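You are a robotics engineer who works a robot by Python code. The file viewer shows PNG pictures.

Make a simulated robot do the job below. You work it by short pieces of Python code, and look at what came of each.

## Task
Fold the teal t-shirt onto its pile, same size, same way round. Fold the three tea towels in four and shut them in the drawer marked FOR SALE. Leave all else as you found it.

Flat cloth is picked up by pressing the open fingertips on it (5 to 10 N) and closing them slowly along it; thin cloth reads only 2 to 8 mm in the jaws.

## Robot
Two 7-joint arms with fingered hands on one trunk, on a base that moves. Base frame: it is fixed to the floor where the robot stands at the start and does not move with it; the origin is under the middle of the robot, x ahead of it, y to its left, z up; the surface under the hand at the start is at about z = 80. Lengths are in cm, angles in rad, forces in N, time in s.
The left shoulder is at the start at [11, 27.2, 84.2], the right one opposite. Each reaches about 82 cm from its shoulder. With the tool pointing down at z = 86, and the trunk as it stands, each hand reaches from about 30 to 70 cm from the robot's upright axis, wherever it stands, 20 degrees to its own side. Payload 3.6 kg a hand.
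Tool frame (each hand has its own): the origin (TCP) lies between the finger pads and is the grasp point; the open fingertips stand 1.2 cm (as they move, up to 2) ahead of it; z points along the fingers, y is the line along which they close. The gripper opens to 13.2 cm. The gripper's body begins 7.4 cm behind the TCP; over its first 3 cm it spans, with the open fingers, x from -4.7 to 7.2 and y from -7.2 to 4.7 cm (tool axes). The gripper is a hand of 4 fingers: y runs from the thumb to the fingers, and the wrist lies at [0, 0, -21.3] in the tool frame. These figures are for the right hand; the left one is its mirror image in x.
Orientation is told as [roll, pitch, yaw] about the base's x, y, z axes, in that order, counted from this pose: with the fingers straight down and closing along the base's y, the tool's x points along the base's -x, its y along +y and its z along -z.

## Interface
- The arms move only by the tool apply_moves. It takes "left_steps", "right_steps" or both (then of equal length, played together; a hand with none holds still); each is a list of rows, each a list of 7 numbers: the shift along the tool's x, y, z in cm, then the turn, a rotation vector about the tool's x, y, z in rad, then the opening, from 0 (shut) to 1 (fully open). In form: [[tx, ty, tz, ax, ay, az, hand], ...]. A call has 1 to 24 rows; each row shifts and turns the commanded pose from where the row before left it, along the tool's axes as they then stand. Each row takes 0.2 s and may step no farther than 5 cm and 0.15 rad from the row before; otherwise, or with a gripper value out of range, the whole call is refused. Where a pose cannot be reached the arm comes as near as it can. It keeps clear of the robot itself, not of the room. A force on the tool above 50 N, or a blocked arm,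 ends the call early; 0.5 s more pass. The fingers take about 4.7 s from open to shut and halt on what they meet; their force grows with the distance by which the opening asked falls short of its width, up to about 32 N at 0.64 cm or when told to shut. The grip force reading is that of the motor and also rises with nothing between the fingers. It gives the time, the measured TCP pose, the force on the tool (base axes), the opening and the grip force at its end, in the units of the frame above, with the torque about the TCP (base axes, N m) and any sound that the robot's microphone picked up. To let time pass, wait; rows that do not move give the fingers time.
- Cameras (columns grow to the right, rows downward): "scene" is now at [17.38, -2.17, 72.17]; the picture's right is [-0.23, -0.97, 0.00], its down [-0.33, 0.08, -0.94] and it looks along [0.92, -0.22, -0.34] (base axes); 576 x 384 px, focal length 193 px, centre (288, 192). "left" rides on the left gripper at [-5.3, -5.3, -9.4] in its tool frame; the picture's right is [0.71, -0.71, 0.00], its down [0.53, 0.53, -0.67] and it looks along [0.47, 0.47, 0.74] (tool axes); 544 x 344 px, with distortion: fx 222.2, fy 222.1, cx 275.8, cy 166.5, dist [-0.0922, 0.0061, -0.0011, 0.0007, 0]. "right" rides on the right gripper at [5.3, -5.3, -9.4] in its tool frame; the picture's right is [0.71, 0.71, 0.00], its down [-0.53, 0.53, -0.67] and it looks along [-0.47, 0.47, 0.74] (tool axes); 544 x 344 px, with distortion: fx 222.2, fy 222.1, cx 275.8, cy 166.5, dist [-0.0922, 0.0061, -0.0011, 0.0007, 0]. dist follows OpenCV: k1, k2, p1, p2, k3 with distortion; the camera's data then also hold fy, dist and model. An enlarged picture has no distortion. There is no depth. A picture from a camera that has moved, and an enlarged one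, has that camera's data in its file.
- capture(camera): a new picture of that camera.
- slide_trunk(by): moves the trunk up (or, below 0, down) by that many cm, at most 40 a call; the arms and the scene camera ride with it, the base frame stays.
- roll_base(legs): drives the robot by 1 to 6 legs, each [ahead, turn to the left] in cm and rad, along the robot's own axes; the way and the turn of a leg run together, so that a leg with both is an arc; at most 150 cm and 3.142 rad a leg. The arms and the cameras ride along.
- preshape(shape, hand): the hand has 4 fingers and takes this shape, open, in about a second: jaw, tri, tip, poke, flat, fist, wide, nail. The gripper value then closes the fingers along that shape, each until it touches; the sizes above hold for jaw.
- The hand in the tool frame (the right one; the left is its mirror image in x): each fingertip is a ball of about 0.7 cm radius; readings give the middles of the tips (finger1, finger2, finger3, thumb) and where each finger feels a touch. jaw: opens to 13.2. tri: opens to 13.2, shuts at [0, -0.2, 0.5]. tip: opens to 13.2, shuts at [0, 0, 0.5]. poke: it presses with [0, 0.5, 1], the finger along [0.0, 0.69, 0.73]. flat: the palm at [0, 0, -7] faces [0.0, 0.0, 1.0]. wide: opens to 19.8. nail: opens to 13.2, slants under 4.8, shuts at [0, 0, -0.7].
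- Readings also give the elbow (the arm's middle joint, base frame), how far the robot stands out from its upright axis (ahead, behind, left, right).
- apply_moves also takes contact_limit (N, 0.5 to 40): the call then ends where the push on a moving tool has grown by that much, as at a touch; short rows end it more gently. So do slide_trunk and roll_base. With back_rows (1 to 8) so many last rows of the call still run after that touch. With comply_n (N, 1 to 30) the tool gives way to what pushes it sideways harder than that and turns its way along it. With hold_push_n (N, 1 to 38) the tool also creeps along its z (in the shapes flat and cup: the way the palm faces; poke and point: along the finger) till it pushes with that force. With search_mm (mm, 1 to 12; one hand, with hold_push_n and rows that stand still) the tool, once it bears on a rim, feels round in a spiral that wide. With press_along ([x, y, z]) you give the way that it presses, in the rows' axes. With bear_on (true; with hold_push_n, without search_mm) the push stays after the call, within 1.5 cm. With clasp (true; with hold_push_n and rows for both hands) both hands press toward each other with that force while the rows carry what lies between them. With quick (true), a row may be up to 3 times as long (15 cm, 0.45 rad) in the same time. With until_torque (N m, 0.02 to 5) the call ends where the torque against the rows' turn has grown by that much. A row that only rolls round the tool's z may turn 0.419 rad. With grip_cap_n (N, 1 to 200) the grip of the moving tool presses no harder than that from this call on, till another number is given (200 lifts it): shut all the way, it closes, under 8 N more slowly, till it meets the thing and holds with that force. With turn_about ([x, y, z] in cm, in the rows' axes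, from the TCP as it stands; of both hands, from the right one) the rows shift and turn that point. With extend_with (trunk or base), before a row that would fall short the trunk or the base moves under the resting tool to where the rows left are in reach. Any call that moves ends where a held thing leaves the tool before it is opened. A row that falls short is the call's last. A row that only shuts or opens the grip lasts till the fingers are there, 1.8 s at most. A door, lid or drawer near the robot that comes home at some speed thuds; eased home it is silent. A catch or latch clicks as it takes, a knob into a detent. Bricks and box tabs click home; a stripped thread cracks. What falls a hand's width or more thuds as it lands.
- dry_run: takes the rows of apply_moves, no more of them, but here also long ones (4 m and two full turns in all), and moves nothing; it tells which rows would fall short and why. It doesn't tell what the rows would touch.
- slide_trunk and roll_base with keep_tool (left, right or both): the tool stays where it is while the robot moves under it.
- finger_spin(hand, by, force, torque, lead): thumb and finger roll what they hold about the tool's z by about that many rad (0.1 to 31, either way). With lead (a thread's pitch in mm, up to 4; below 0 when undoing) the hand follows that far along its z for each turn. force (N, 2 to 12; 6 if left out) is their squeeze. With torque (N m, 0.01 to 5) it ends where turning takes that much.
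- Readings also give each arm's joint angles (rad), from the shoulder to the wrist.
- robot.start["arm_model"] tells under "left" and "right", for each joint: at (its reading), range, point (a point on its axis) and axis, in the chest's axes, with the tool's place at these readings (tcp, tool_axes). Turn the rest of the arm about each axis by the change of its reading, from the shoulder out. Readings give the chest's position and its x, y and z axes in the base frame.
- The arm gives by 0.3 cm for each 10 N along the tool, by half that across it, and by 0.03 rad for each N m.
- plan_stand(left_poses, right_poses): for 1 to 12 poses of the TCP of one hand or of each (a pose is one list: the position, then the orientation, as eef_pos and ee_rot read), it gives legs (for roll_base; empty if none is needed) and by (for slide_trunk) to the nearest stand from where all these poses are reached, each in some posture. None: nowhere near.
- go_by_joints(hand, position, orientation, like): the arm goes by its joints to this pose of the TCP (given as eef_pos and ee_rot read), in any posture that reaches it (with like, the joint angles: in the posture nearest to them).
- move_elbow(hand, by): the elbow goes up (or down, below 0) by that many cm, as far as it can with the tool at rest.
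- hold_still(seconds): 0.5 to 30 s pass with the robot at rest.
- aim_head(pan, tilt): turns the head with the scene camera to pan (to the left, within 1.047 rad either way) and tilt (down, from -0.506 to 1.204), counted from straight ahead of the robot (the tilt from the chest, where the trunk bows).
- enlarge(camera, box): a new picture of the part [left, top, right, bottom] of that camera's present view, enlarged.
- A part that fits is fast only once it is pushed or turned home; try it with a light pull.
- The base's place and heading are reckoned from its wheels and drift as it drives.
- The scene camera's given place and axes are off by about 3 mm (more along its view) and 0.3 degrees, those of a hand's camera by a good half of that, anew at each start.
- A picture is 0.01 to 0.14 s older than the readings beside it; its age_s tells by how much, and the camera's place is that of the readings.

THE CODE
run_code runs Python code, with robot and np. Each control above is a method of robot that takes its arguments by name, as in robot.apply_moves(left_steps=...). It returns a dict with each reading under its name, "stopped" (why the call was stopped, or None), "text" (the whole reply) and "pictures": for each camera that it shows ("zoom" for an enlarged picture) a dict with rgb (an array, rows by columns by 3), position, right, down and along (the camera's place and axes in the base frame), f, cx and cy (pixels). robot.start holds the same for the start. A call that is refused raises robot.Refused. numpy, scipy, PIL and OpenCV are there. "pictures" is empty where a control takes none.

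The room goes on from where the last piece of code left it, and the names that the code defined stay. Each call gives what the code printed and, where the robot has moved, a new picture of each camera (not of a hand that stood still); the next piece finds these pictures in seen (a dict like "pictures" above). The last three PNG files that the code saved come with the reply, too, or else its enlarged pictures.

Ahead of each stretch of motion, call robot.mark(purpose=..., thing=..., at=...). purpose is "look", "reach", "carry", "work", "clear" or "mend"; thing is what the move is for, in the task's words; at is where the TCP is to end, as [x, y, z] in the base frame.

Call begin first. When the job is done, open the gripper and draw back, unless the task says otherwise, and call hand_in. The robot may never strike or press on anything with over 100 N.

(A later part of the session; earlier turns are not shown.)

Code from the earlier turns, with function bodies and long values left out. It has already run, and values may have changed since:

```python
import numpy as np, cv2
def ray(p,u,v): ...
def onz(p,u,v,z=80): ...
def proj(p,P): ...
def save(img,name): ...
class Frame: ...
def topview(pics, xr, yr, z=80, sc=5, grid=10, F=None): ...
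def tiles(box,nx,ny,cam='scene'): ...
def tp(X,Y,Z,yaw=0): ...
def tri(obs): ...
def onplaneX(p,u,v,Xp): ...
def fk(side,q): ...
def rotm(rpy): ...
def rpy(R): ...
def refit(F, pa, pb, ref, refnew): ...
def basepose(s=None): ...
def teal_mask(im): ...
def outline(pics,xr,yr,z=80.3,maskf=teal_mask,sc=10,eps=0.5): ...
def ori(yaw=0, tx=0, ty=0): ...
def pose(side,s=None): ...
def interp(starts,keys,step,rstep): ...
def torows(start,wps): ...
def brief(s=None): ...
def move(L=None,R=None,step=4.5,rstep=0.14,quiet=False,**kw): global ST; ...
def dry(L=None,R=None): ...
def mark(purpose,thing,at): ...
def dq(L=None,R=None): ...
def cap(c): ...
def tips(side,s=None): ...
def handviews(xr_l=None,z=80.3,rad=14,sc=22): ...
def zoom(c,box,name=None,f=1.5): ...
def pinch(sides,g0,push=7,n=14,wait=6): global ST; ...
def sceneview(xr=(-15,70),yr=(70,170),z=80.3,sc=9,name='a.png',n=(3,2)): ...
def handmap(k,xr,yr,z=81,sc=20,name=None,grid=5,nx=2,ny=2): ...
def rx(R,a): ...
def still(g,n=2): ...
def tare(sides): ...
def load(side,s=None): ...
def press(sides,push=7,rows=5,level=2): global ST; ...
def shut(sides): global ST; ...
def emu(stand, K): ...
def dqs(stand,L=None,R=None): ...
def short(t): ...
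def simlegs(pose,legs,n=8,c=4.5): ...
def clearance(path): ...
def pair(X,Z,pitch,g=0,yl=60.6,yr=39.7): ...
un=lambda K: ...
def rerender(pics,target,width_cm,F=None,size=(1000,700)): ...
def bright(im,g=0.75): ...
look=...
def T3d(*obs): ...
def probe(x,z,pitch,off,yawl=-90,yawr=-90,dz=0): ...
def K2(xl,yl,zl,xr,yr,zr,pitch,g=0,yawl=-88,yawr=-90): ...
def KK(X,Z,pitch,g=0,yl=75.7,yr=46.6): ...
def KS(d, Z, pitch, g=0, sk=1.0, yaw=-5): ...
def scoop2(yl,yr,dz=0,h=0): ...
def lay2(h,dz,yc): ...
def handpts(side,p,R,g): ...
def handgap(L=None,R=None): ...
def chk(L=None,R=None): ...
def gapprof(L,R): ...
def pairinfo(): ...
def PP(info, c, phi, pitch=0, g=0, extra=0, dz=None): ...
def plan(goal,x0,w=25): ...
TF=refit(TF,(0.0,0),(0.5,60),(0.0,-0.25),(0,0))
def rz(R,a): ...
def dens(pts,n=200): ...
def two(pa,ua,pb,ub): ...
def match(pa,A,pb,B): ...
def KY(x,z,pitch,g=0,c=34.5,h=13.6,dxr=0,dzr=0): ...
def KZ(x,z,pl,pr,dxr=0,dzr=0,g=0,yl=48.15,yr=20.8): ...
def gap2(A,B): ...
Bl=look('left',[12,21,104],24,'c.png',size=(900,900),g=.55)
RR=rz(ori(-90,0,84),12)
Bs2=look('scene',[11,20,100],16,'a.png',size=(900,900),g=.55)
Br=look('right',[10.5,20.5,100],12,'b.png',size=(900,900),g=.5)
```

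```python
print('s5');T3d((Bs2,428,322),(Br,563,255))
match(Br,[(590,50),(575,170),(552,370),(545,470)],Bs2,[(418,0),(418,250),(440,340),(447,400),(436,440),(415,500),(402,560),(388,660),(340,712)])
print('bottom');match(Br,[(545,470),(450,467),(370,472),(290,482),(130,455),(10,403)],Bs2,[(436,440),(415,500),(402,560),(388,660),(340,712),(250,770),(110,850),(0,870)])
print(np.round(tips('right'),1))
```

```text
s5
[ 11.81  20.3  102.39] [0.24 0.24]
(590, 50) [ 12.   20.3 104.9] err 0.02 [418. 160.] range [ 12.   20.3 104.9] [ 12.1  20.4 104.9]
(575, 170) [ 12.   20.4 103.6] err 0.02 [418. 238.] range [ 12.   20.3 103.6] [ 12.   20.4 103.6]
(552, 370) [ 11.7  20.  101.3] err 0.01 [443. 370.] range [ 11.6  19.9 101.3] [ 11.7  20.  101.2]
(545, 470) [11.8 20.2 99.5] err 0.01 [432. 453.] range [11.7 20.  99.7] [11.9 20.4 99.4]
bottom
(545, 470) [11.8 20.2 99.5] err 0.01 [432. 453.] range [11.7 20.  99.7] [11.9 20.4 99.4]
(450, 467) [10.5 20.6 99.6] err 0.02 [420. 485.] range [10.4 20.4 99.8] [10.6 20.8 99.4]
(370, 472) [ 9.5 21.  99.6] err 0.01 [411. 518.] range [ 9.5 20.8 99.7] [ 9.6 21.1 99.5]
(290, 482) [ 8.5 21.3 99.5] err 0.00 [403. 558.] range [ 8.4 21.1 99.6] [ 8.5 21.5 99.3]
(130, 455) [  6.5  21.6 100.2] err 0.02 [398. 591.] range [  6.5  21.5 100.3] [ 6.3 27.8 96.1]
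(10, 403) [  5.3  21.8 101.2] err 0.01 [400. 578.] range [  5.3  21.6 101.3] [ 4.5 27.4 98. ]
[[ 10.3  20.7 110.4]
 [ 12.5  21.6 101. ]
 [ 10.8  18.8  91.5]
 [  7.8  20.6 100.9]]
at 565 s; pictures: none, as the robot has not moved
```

```python
RR=rz(ori(-90,0,93),6)
move(None,[([10.3,21.9,100.7],RR,.25)],step=1.0,rstep=.07)
Bs2=look('scene',[11,21,100],16,'a.png',size=(900,900),g=.55)
Br=look('right',[10.3,21.9,100],12,'b.png',size=(900,900),g=.5)
```

```text
L [ 12.02  21.86 129.77] z [ 0.13  0.14 -0.98] y [ 0.99 -0.01  0.13] F [-0.11  0.7  -0.2 ] w 0.0 gf 31.8 q [ 2.33  0.42 -1.35  1.17  2.12 -1.89  1.29]
R [ 10.3   21.91 100.7 ] z [-0.1   0.99  0.05] y [ 0.99  0.1  -0.  ] F [ 0.94  0.43 -0.3 ] w 3.23 gf 0.0 q [ 0.52  0.69 -0.76  1.87  2.36 -0.74  0.14]
base [-25.83  23.93  -0.  ] chest z 118.64 t 566.2 stopped None
   > right joints allow a turn about the tool's z of: [3.142, -3.491]
at 568 s; pictures: scene, right, a.png, b.png
```

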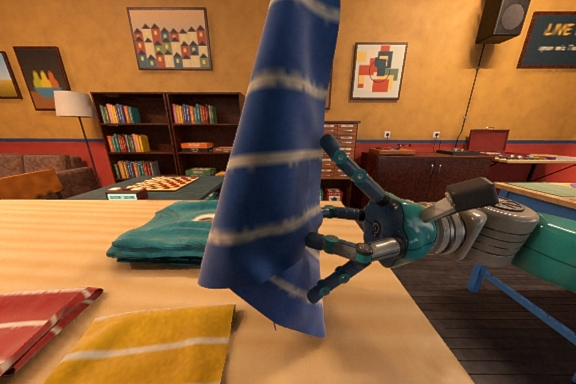

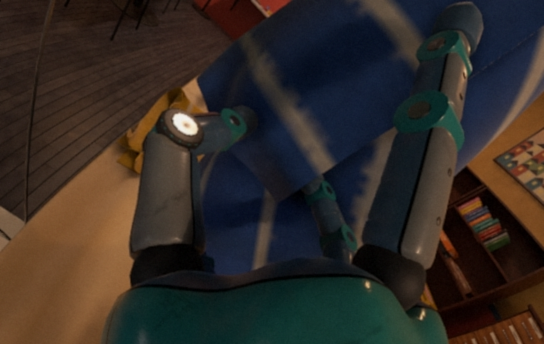

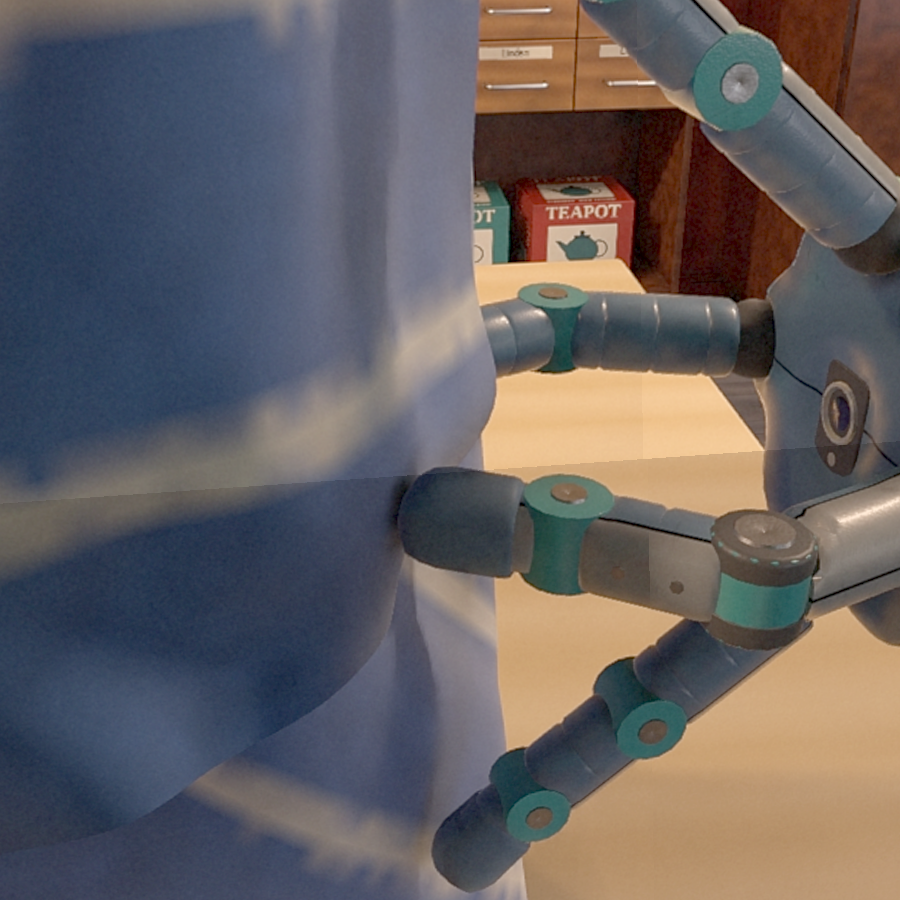

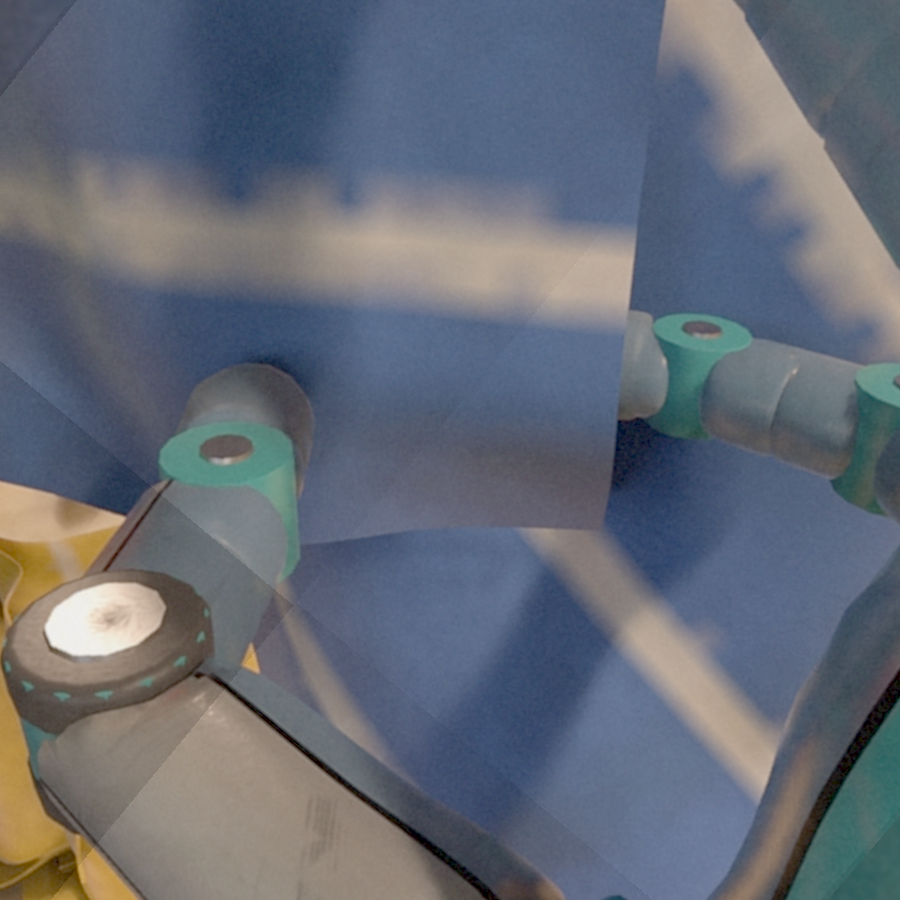

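```python
move(None,[([10.4,21.9,100.1],RR,.25)],quiet=True)
shut(['right'])
Bs2=look('scene',[11,21,100],16,'a.png',size=(900,900),g=.55)
Br=look('right',[10.3,21.9,100],12,'b.png',size=(900,900),g=.5)
print(np.linalg.norm(pose('left')[0]-pose('right')[0]))
```

```text
L [ 12.    21.86 129.77] z [ 0.13  0.14 -0.98] y [ 0.99 -0.01  0.13] F [ 0.02  0.36 -0.1 ] w 0.0 gf 31.9 q [ 2.33  0.42 -1.35  1.17  2.12 -1.89  1.29]
R [ 10.4   21.85 100.06] z [-0.1   0.99  0.05] y [ 0.99  0.1  -0.  ] F [ 0.72  0.47 -0.4 ] w 0.0 gf 32.1 q [ 0.51  0.68 -0.76  1.85  2.36 -0.76  0.12]
base [-25.84  23.94  -0.  ] chest z 118.64 t 570.8 stopped None
   > right joints allow a turn about the tool's z of: [3.142, -3.316]
right [[8.31, -0.02, -0.06], [-0.04, 0.33, 0.84], [-8.51, -0.02, -0.09], [0.01, -0.52, 0.65]]
29.753483829629104
at 571 s; pictures: scene, right, a.png, b.png
```

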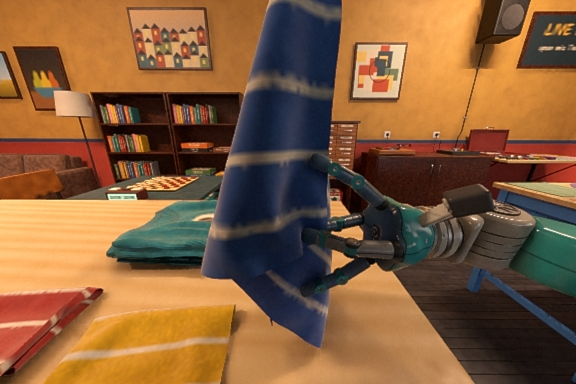

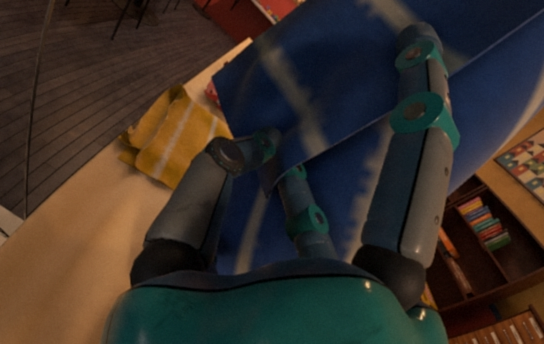

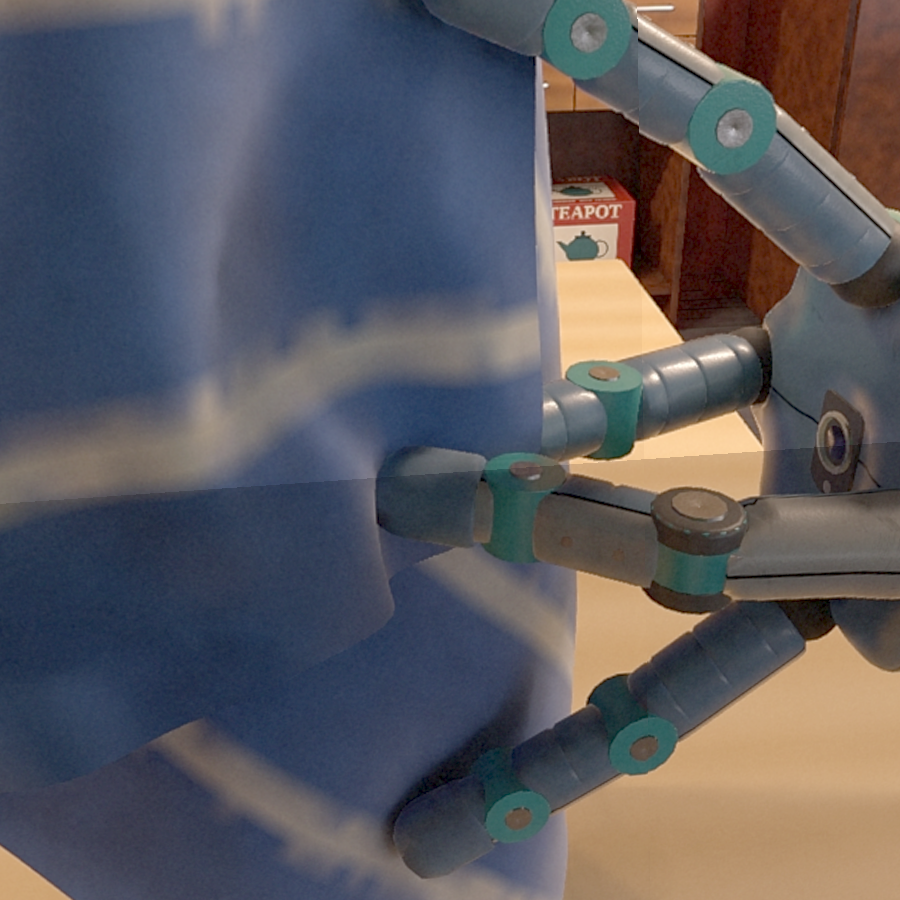

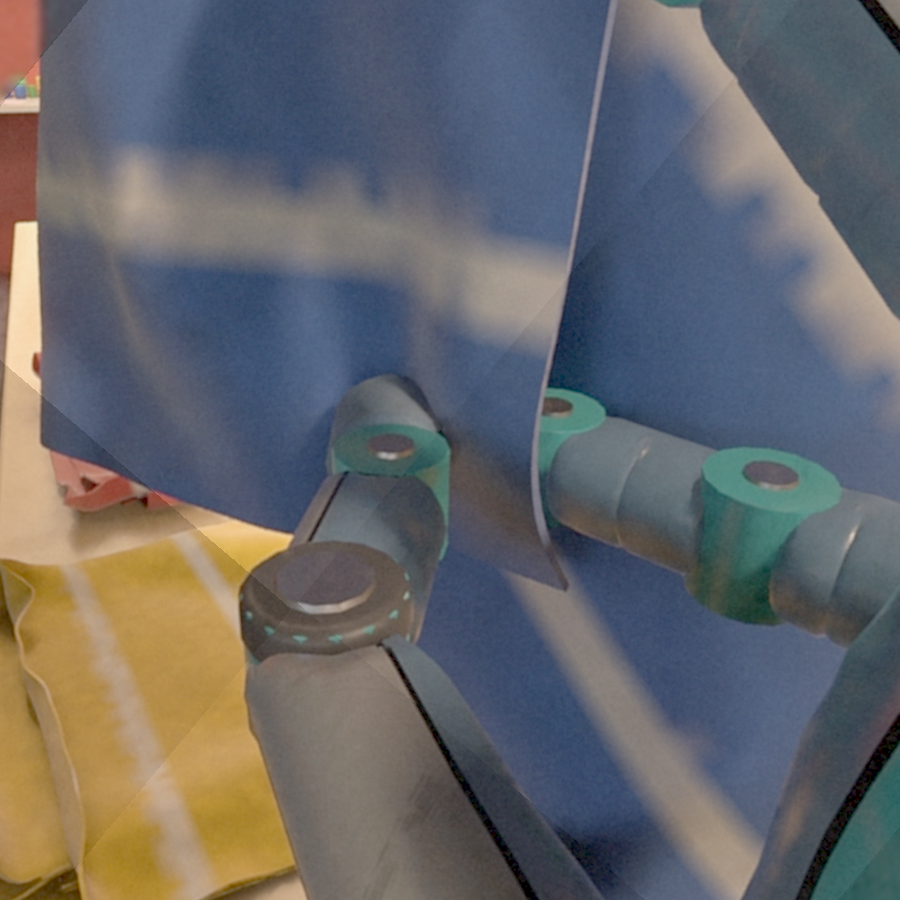

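```python
CB=14.6; HB=14.4
KL=[];KR=[]
for t,c in zip((.2,.4,.6,.8,1.),([10,19.5,116.5],[8.5,17.5,119],[7,16,122],[5.3,15,125],[3.5,CB,127.5])):
    a=np.radians(90*t); u=np.array([0.05*(1-t),np.sin(a),np.cos(a)])*HB
    KL.append((np.array(c)+u,ori(-90,8+4*t,8*(1-t)),0)); KR.append((np.array(c)-u,rz(ori(-90,12*t,93*(1-t)),6*(1-t)),0))
chk(KL,KR)
def KB(x,z,pitch,g=0,c=None,dxr=0,dzr=0): 
    c=CB if c is None else c
    return ([x,c+HB,z],ori(-90,pitch),g),([x+dxr,c-HB,z+dzr],ori(-90,pitch),g)
KD=[KB(-3,122,8),KB(-3,111,3),KB(1,108.5,3),KB(9,108.5,10),KB(17.5,107.5,20),KB(26.5,105.5,30)]
KF=[KB(21,100,38),KB(15,94,43),KB(10,89,47),KB(6,84.3,50)]
S=(-31.8,23.9,0)
L,R=un(KD+KF); print(short(dq(KL+emu(S,L),KR+emu(S,R))))
```

```text
reach OK | hand gap (10.2, 0.89)
OK
at 571 s; pictures: scene
```

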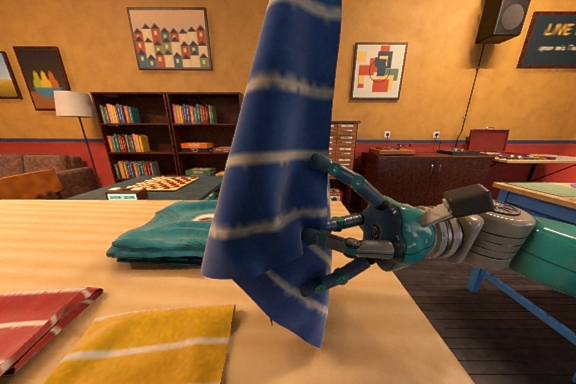

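```python
mark('work','blue tea towel',[3.5,0.2,127.5])
move(KL,KR,step=3.5,rstep=.12,quiet=True)
ST=robot.roll_base(legs=[[-6,0]]); brief()
ST=robot.aim_head(pan=-0.15,tilt=0.45)
Bs2=look('scene',[-2.5,14,100],60,'a.png',size=(900,1000),g=.6)
Br=look('right',pose('right')[0]+[0,3,-1],16,'b.png',g=.5); Bl=look('left',pose('left')[0]+[0,-3,-1],16,'c.png',g=.55)
```

```text
L [ -2.84  29.   127.62] z [ 0.21  0.   -0.98] y [ 0.98 -0.    0.21] F [-0.2  -1.96 -0.1 ] w 0.0 gf 31.6 q [ 2.35  0.82 -1.29  1.86  2.23 -1.62  1.59]
R [ -2.85   0.15 127.51] z [ 0.21  0.   -0.98] y [0.98 0.   0.21] F [ 0.3   2.26 -0.5 ] w 0.0 gf 32.0 q [ 1.92  1.33 -0.86  2.13  2.2  -1.9   1.4 ]
base [-32.13  24.14  -0.  ] chest z 118.7 t 576.0 stopped None
at 579 s; pictures: scene, right, left, a.png, b.png, c.png
```

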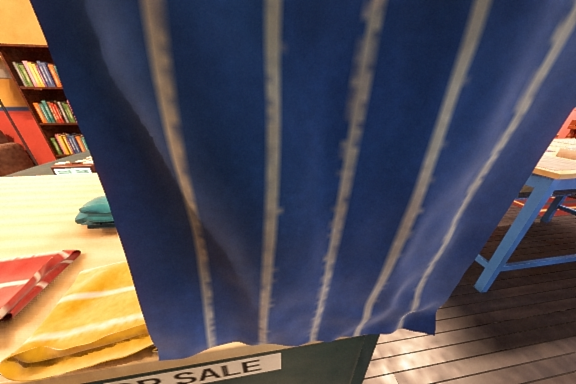

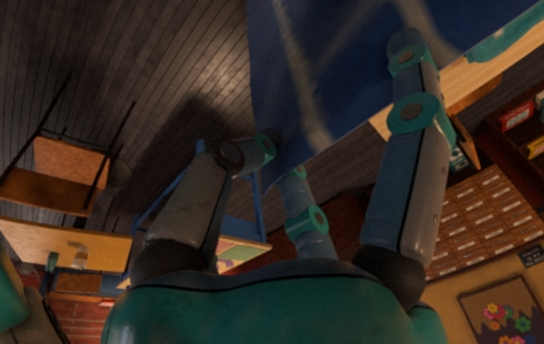

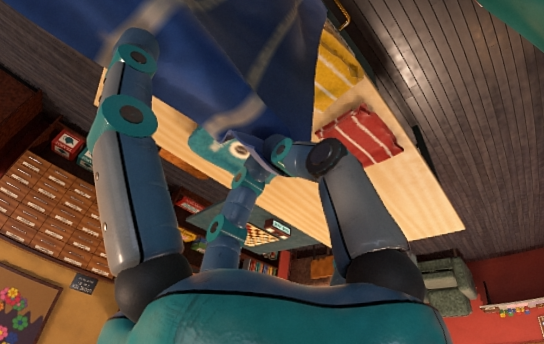

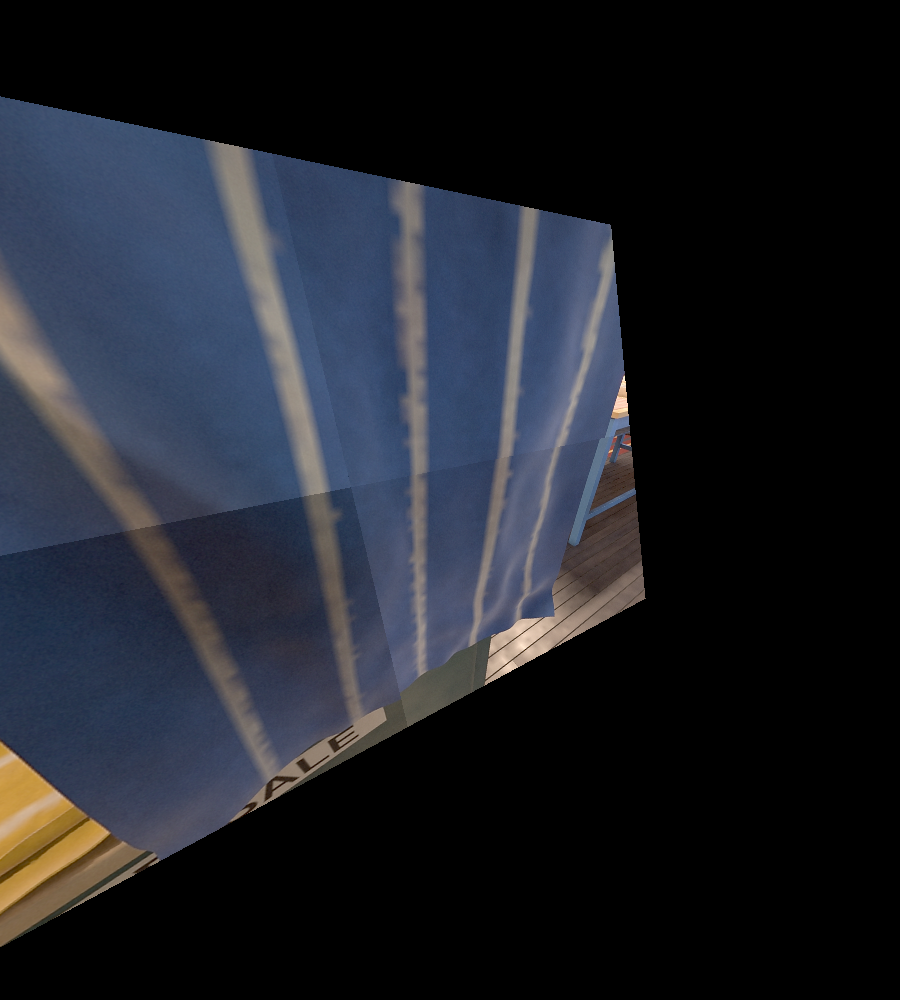

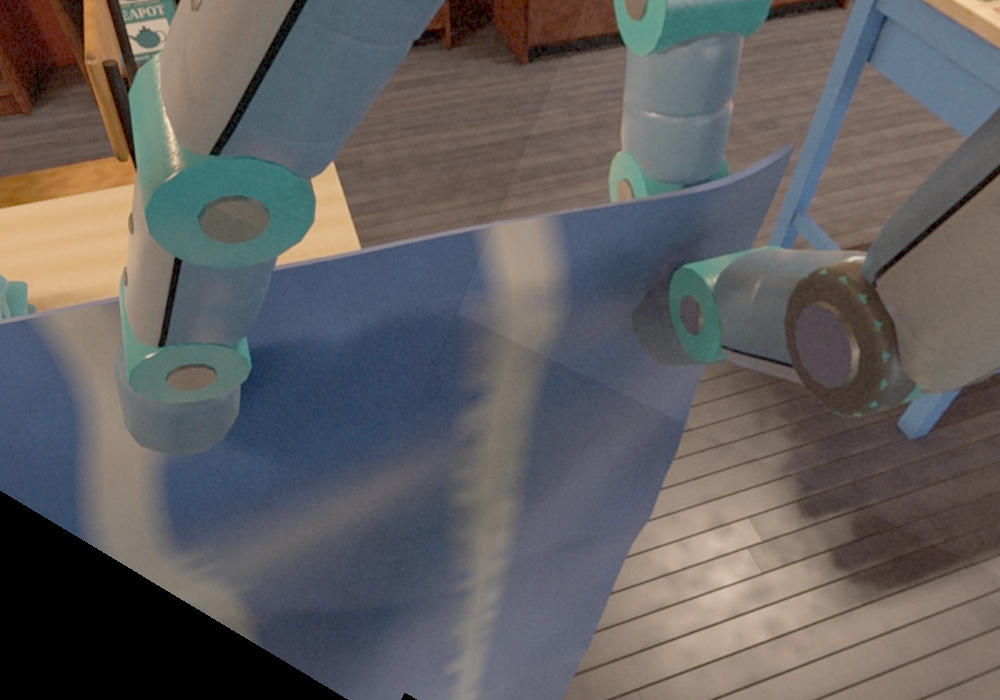

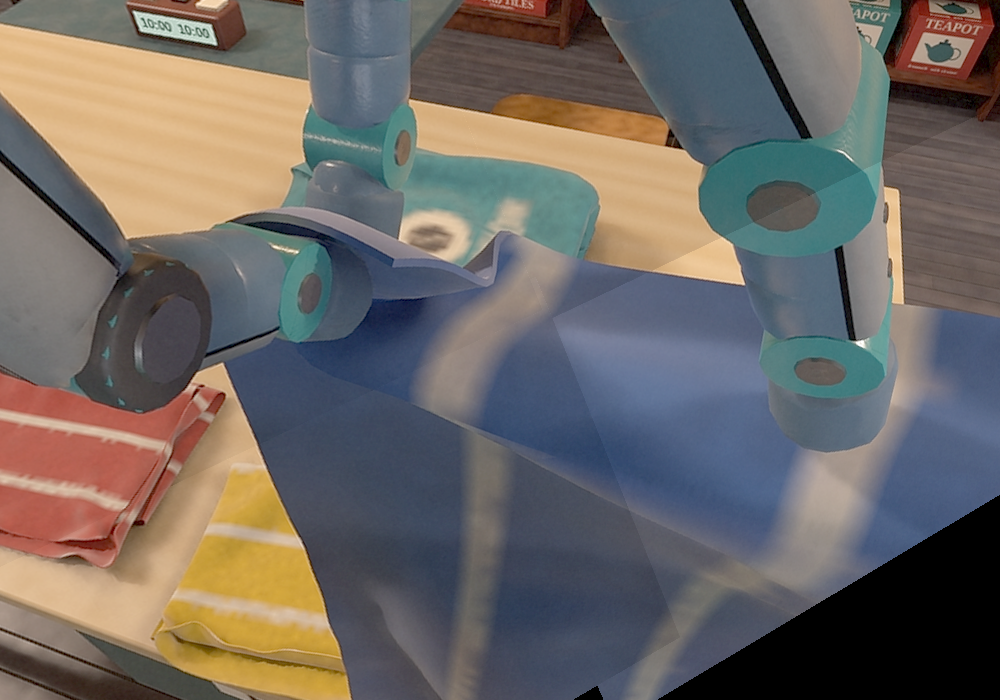

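```python
p=cap('scene')
for uv in [(160,358),(148,330),(130,270),(100,180),(435,333),(437,305),(480,250),(540,165),(265,343),(315,340)]:
    print(uv,[np.round(onplaneX(p,*uv,X),1) for X in (-2,-3.5)])
print(np.round(TF.t(onz(p,155,345,80.3)),1))
```

```text
(160, 358) [array([-2. , 34.8, 83.6]), array([-3.5, 33.4, 86.5])]
(148, 330) [array([-2. , 34.5, 88.8]), array([-3.5, 33.1, 91.1])]
(130, 270) [array([-2. , 33.5, 96.8]), array([-3.5, 32.3, 98.2])]
(100, 180) [array([ -2. ,  32.7, 104.7]), array([ -3.5,  31.6, 105.2])]
(435, 333) [array([-2. , -1.8, 77.8]), array([-3.5,  0.9, 81.4])]
(437, 305) [array([-2. ,  0.5, 84.9]), array([-3.5,  3. , 87.6])]
(480, 250) [array([-2. , -1.5, 94. ]), array([-3.5,  1.2, 95.8])]
(540, 165) [array([ -2. ,  -2.9, 103.9]), array([ -3.5,  -0.1, 104.6])]
(265, 343) [array([-2. , 23.2, 83. ]), array([-3.5, 23.2, 85.9])]
(315, 340) [array([-2. , 17. , 81.7]), array([-3.5, 17.6, 84.8])]
[ 1.3 37.6 80.3]
at 580 s; pictures: none, as the robot has not moved
```

```python
HB=14.3; CB=14.1
K=[KB(-3.2,121,8,dzr=1.2),KB(-3.2,110,3,dzr=1.7),KB(1,107.7,3,dzr=1.7),KB(7,107.7,8,dzr=1.7)]
if chk(*un(K)):
    mark('work','blue tea towel',[26,0,106])
    move(*un(K),step=3.2)
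    ST=robot.aim_head(pan=-0.15,tilt=0.6)
    sceneview((-10,20),(-12,48),z=80.2,sc=16,name='b.png')
    p=cap('scene'); save(bright(p['rgb'],.7),'a.png')
```

```text
reach OK | hand gap (10.3, 0.43)
L [  7.08  28.41 107.66] z [ 0.13 -0.   -0.99] y [0.99 0.   0.13] F [-0.29 -1.4  -0.1 ] w 0.0 gf 32.6 q [ 1.99  0.69 -1.56  1.89  1.85 -1.29  1.55]
R [  7.03  -0.17 109.33] z [ 0.14  0.   -0.99] y [0.99 0.   0.14] F [ 0.91  1.57 -0.5 ] w 0.0 gf 31.9 q [ 1.57  1.27 -1.16  2.16  1.75 -1.57  1.24]
base [-32.08  24.14  -0.  ] chest z 118.76 t 582.4 stopped None
   > left joints allow a turn about the tool's z of: [4.538, -2.094]
   > right joints allow a turn about the tool's z of: [1.745, -4.189]
at 585 s; pictures: scene, right, left, b.png, a.png
```

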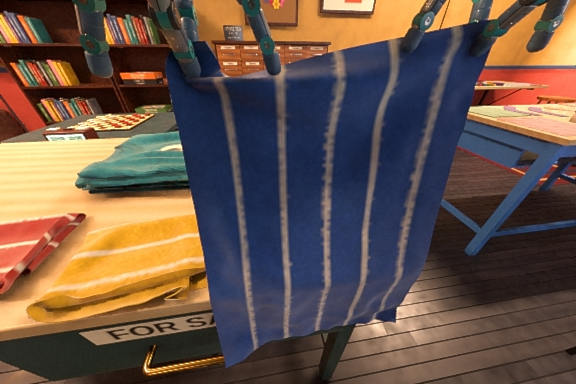

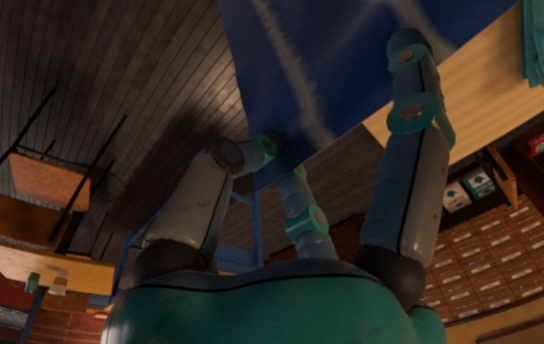

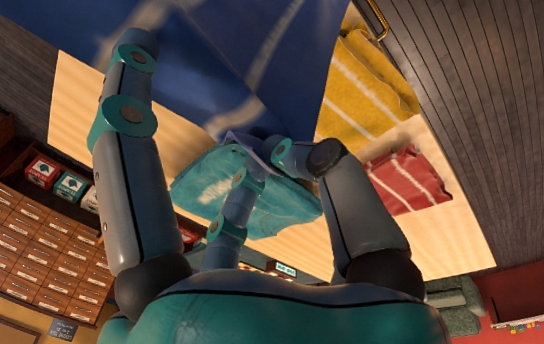

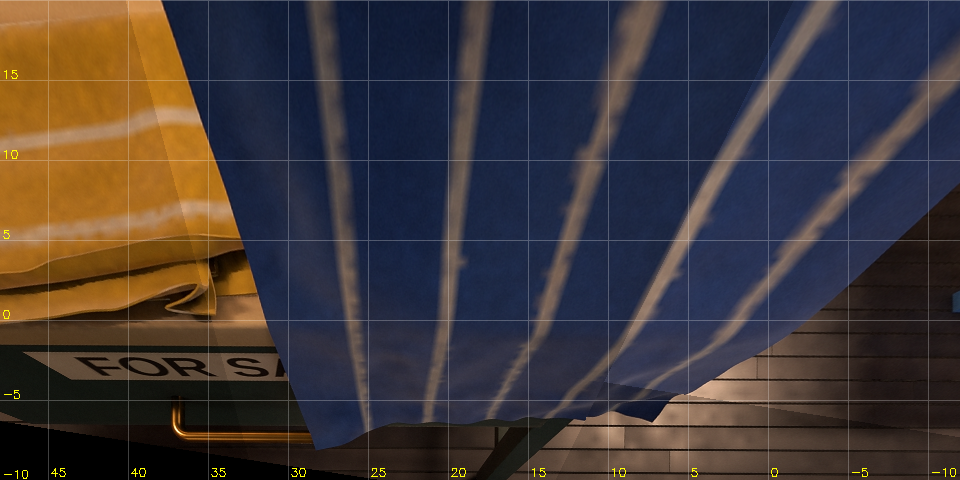

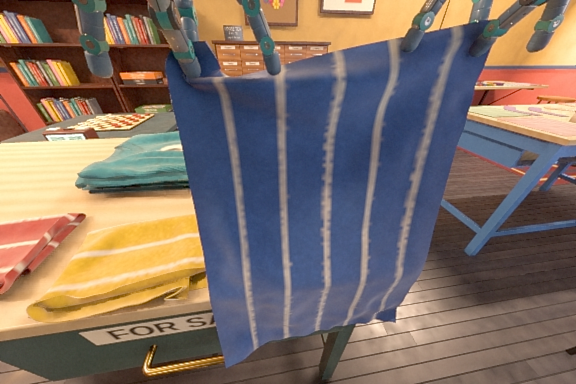

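```python
K=[KB(13,107.5,15,dzr=1.5,dxr=.3),KB(20,106.8,23,dzr=1.3,dxr=.6),KB(26.5,105.3,30,dzr=1.2,dxr=.9)]
move(*un(K),step=2.2)
sceneview((-10,35),(-12,48),z=80.2,sc=16,name='b.png')
v=look('scene',[8,15,84],56,'a.png',size=(1000,800),g=.6)
```

```text
L [ 26.55  28.39 105.36] z [ 0.5   0.   -0.87] y [ 0.87 -0.    0.5 ] F [ 0.15 -2.84  0.3 ] w 0.0 gf 31.5 q [ 1.9   0.54 -1.71  1.43  1.46 -1.11  1.36]
R [ 27.47  -0.16 106.48] z [ 0.5  -0.   -0.87] y [0.87 0.   0.5 ] F [ 0.27  2.9  -0.5 ] w 0.0 gf 31.6 q [ 1.49  1.02 -1.25  1.66  1.26 -1.29  1.01]
base [-32.08  24.14  -0.  ] chest z 118.63 t 587.3 stopped None
   > left joints allow a turn about the tool's z of: [4.363, -1.571]
   > right joints allow a turn about the tool's z of: [2.094, -4.014]
at 589 s; pictures: scene, right, left, b.png, a.png
```

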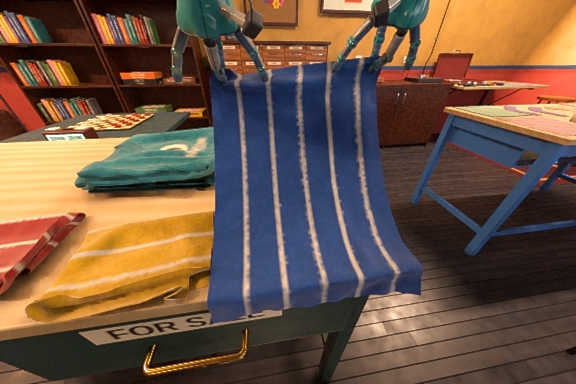

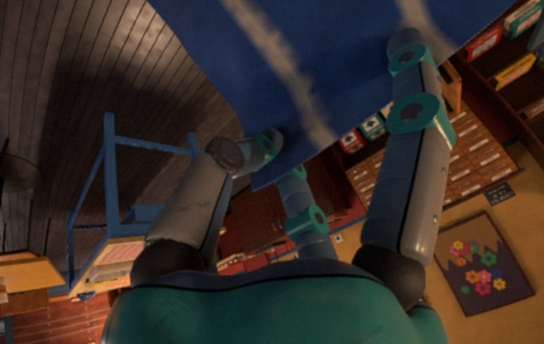

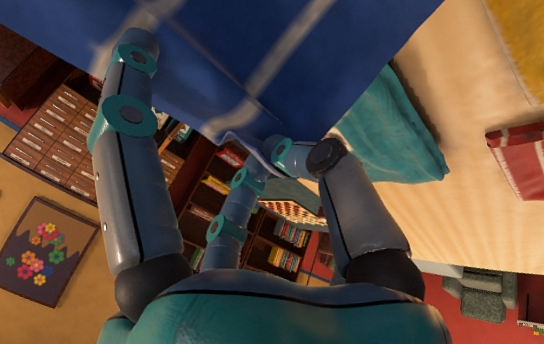

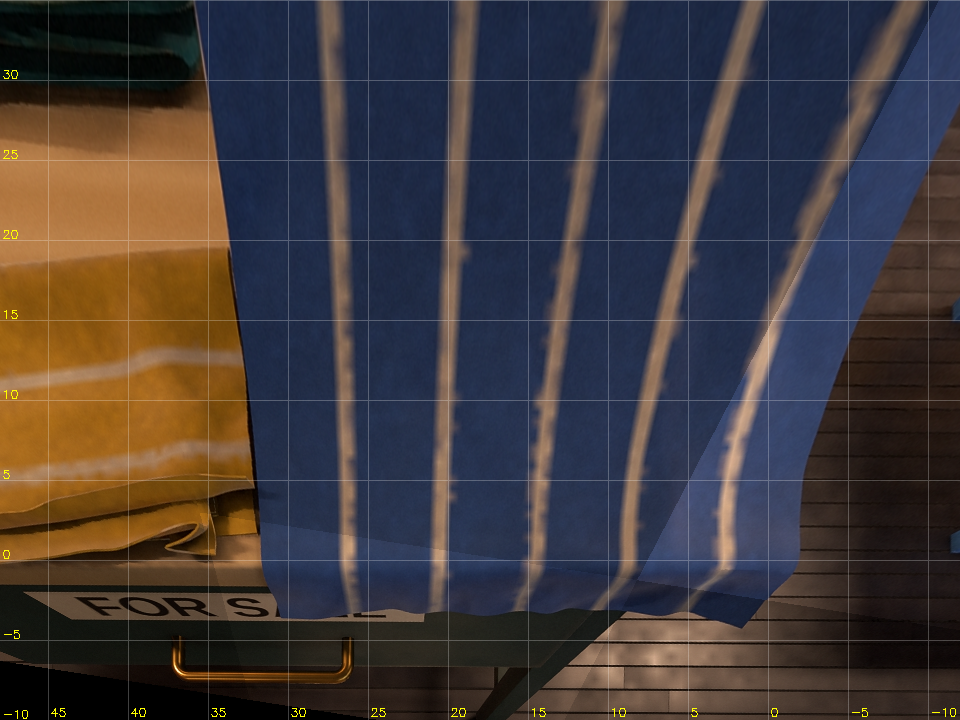

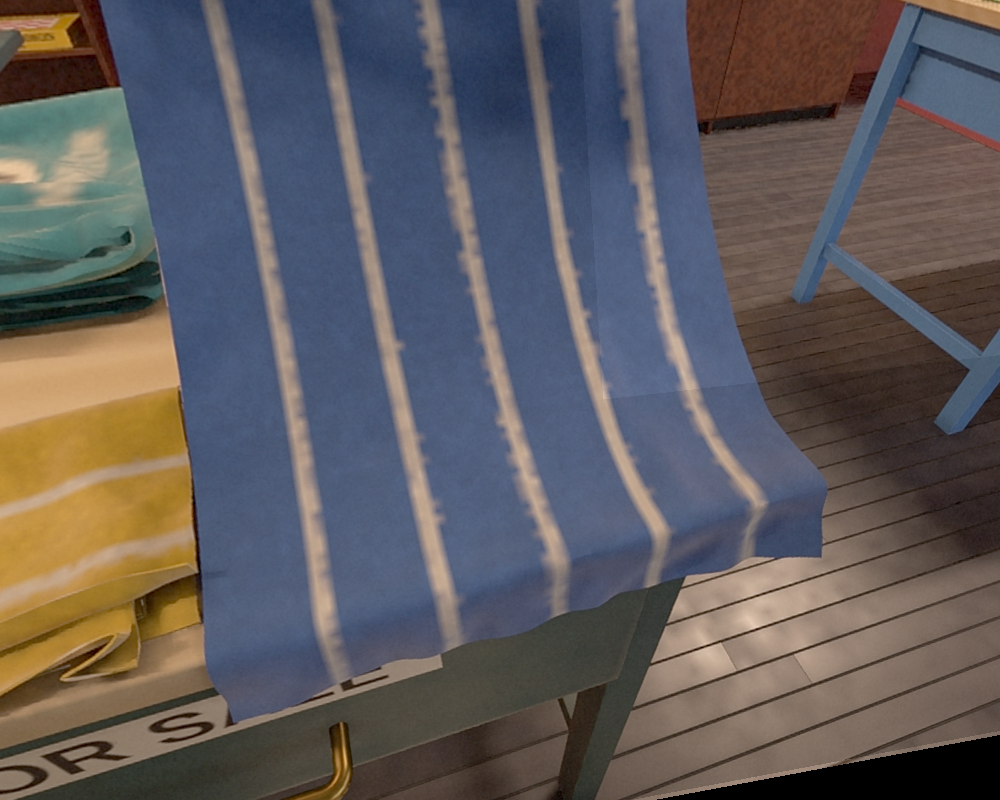

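```python
HB=14.2
K=[KB(28.0,106.2,31,dzr=1.2,dxr=.9)]
move(*un(K),step=0.9)
sceneview((-10,35),(-12,48),z=80.2,sc=16,name='b.png')
v=look('scene',[8,15,84],56,'a.png',size=(1000,800),g=.6)
```

```text
L [ 27.98  28.3  106.2 ] z [ 0.51  0.   -0.86] y [0.86 0.   0.51] F [ 0.   -2.36  0.2 ] w 0.0 gf 32.0 q [ 1.9   0.52 -1.7   1.36  1.47 -1.11  1.31]
R [ 28.84  -0.22 107.41] z [ 0.52 -0.   -0.86] y [ 0.86 -0.    0.52] F [ 0.61  3.03 -0.7 ] w 0.0 gf 32.0 q [ 1.5   1.   -1.25  1.61  1.25 -1.28  0.99]
base [-32.08  24.14  -0.  ] chest z 118.63 t 589.4 stopped None
   > left joints allow a turn about the tool's z of: [4.189, -1.745]
   > right joints allow a turn about the tool's z of: [2.094, -4.014]
at 591 s; pictures: scene, right, left, b.png, a.png
```

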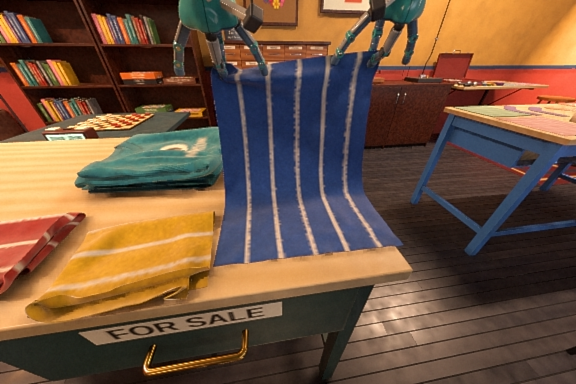

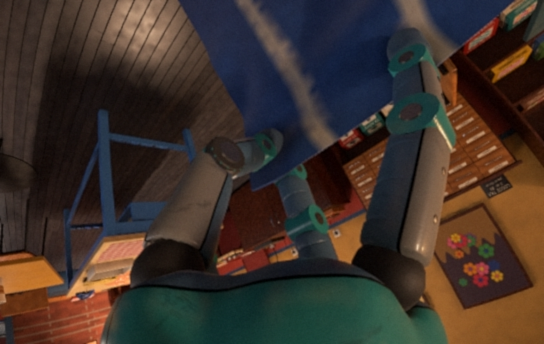

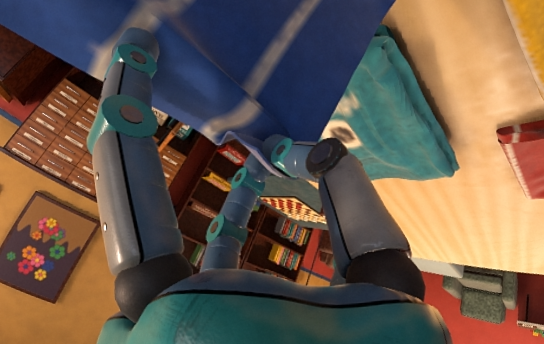

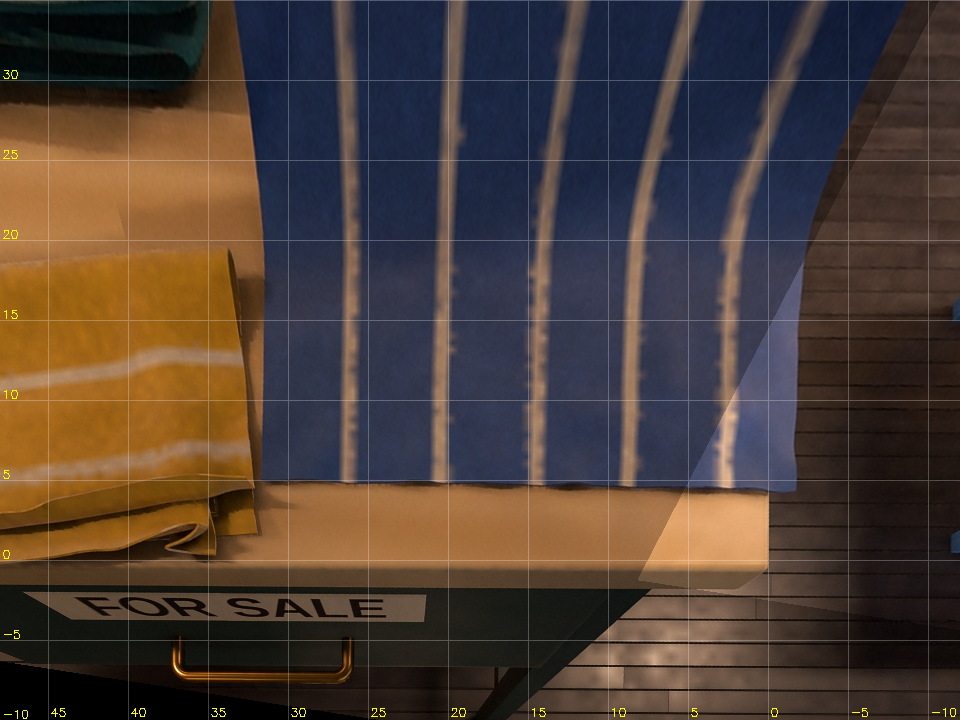

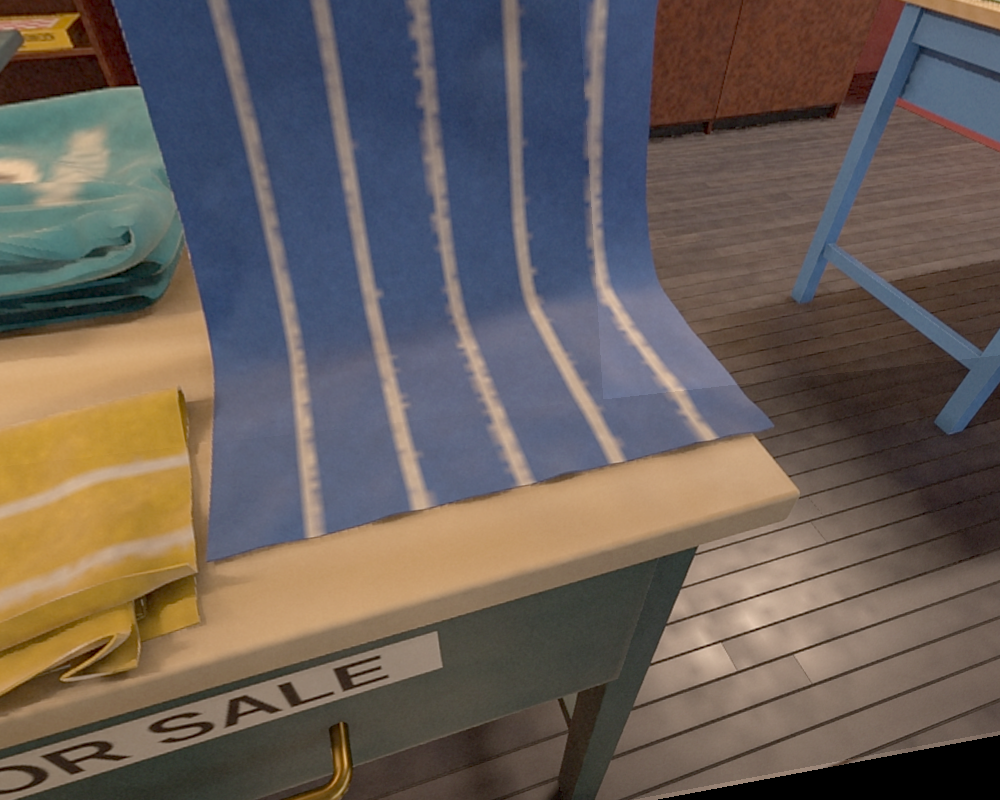

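```python
a=look('scene',[28,25,105],18,'a.png',size=(900,700),g=.55); b=look('scene',[28.8,3,106.5],18,'b.png',size=(900,700),g=.55)
c=look('left',pose('left')[0]+[0,-1,0],12,'c.png',size=(900,700),g=.55)
```

```text
at 591 s; pictures: a.png, b.png, c.png
```

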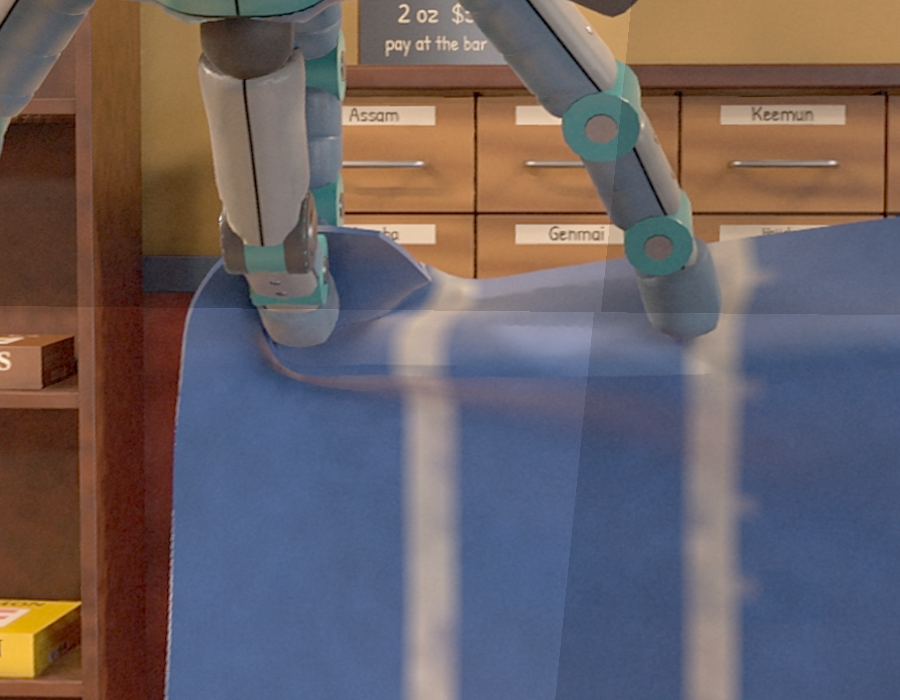

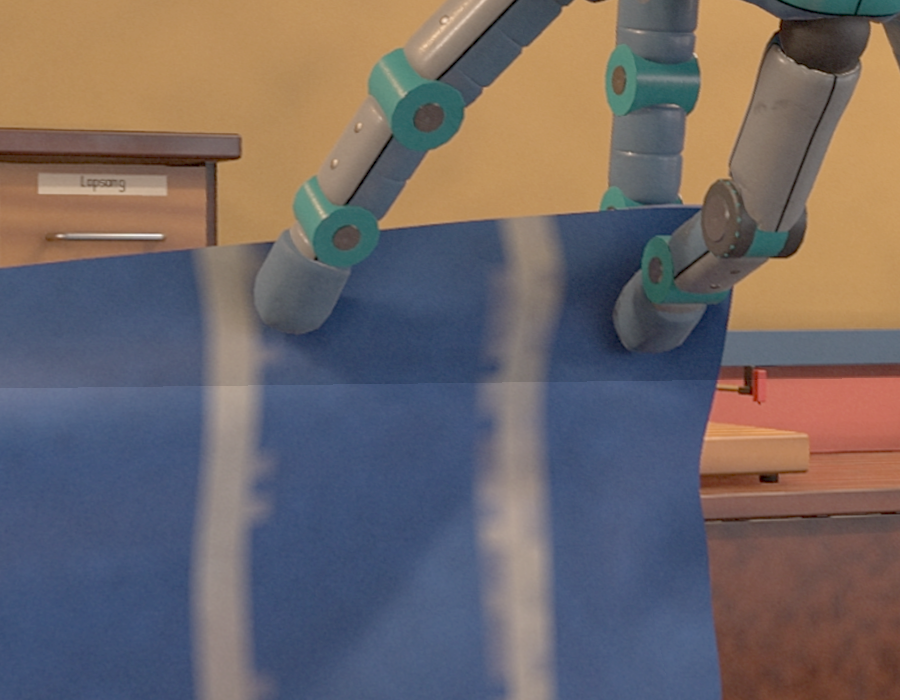

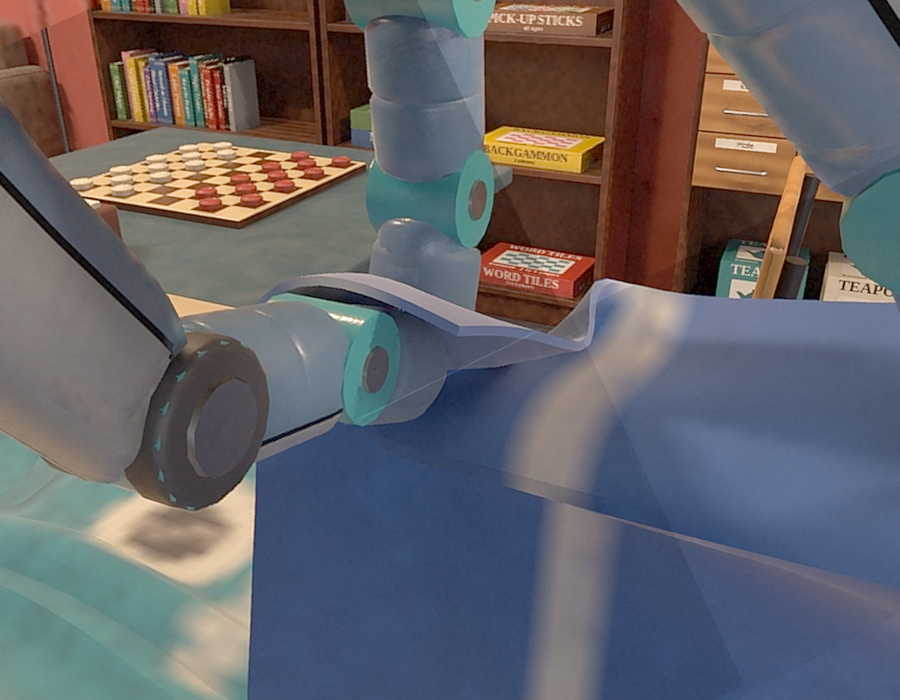

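```python
def KB2(xl,zl,xr,zr,pitch,yl=29.0,yr=.6,g=0): return ([xl,yl,zl],ori(-90,pitch),g),([xr,yr,zr],ori(-90,pitch),g)
K=[KB2(24,100.5,24.2,102,33,28.5,.1),KB2(19.5,95.3,18.7,96.3,35,28.7,.3),KB2(15,89.6,13.4,90,38,28.9,.5),KB2(12,85.8,9.9,85.8,40),KB2(10.2,83.5,7.9,83.3,40)]
if chk(*un(K)):
    mark('work','blue tea towel',[7.9,.6,83.3])
    move(*un(K),step=2.4)
    v=look('scene',[14,15,82],52,'a.png',size=(1000,800),g=.6)
    a=look('right',[7,1,82],16,'b.png',g=.5); b=look('left',[9,28,82],16,'c.png',g=.55)
```

```text
reach OK | hand gap (10.1, 0.58)
L [10.26 29.06 83.4 ] z [ 0.65  0.   -0.76] y [ 0.76 -0.    0.65] F [-0.13 -1.52  0.2 ] w 0.0 gf 32.2 q [ 1.58  0.32 -2.01  1.93  0.61 -1.31  2.33]
R [ 7.89  0.68 83.41] z [ 0.64  0.   -0.76] y [ 0.76 -0.01  0.64] F [ 1.29  1.41 -0.5 ] w 0.0 gf 32.2 q [ 0.89  1.03 -1.54  2.29  0.18 -1.35  1.75]
base [-32.08  24.14  -0.  ] chest z 118.71 t 595.5 stopped None
   > left joints allow a turn about the tool's z of: [1.222, -2.269]
   > right joints allow a turn about the tool's z of: [2.967, -5.76]
at 596 s; pictures: scene, right, left, a.png, b.png, c.png
```

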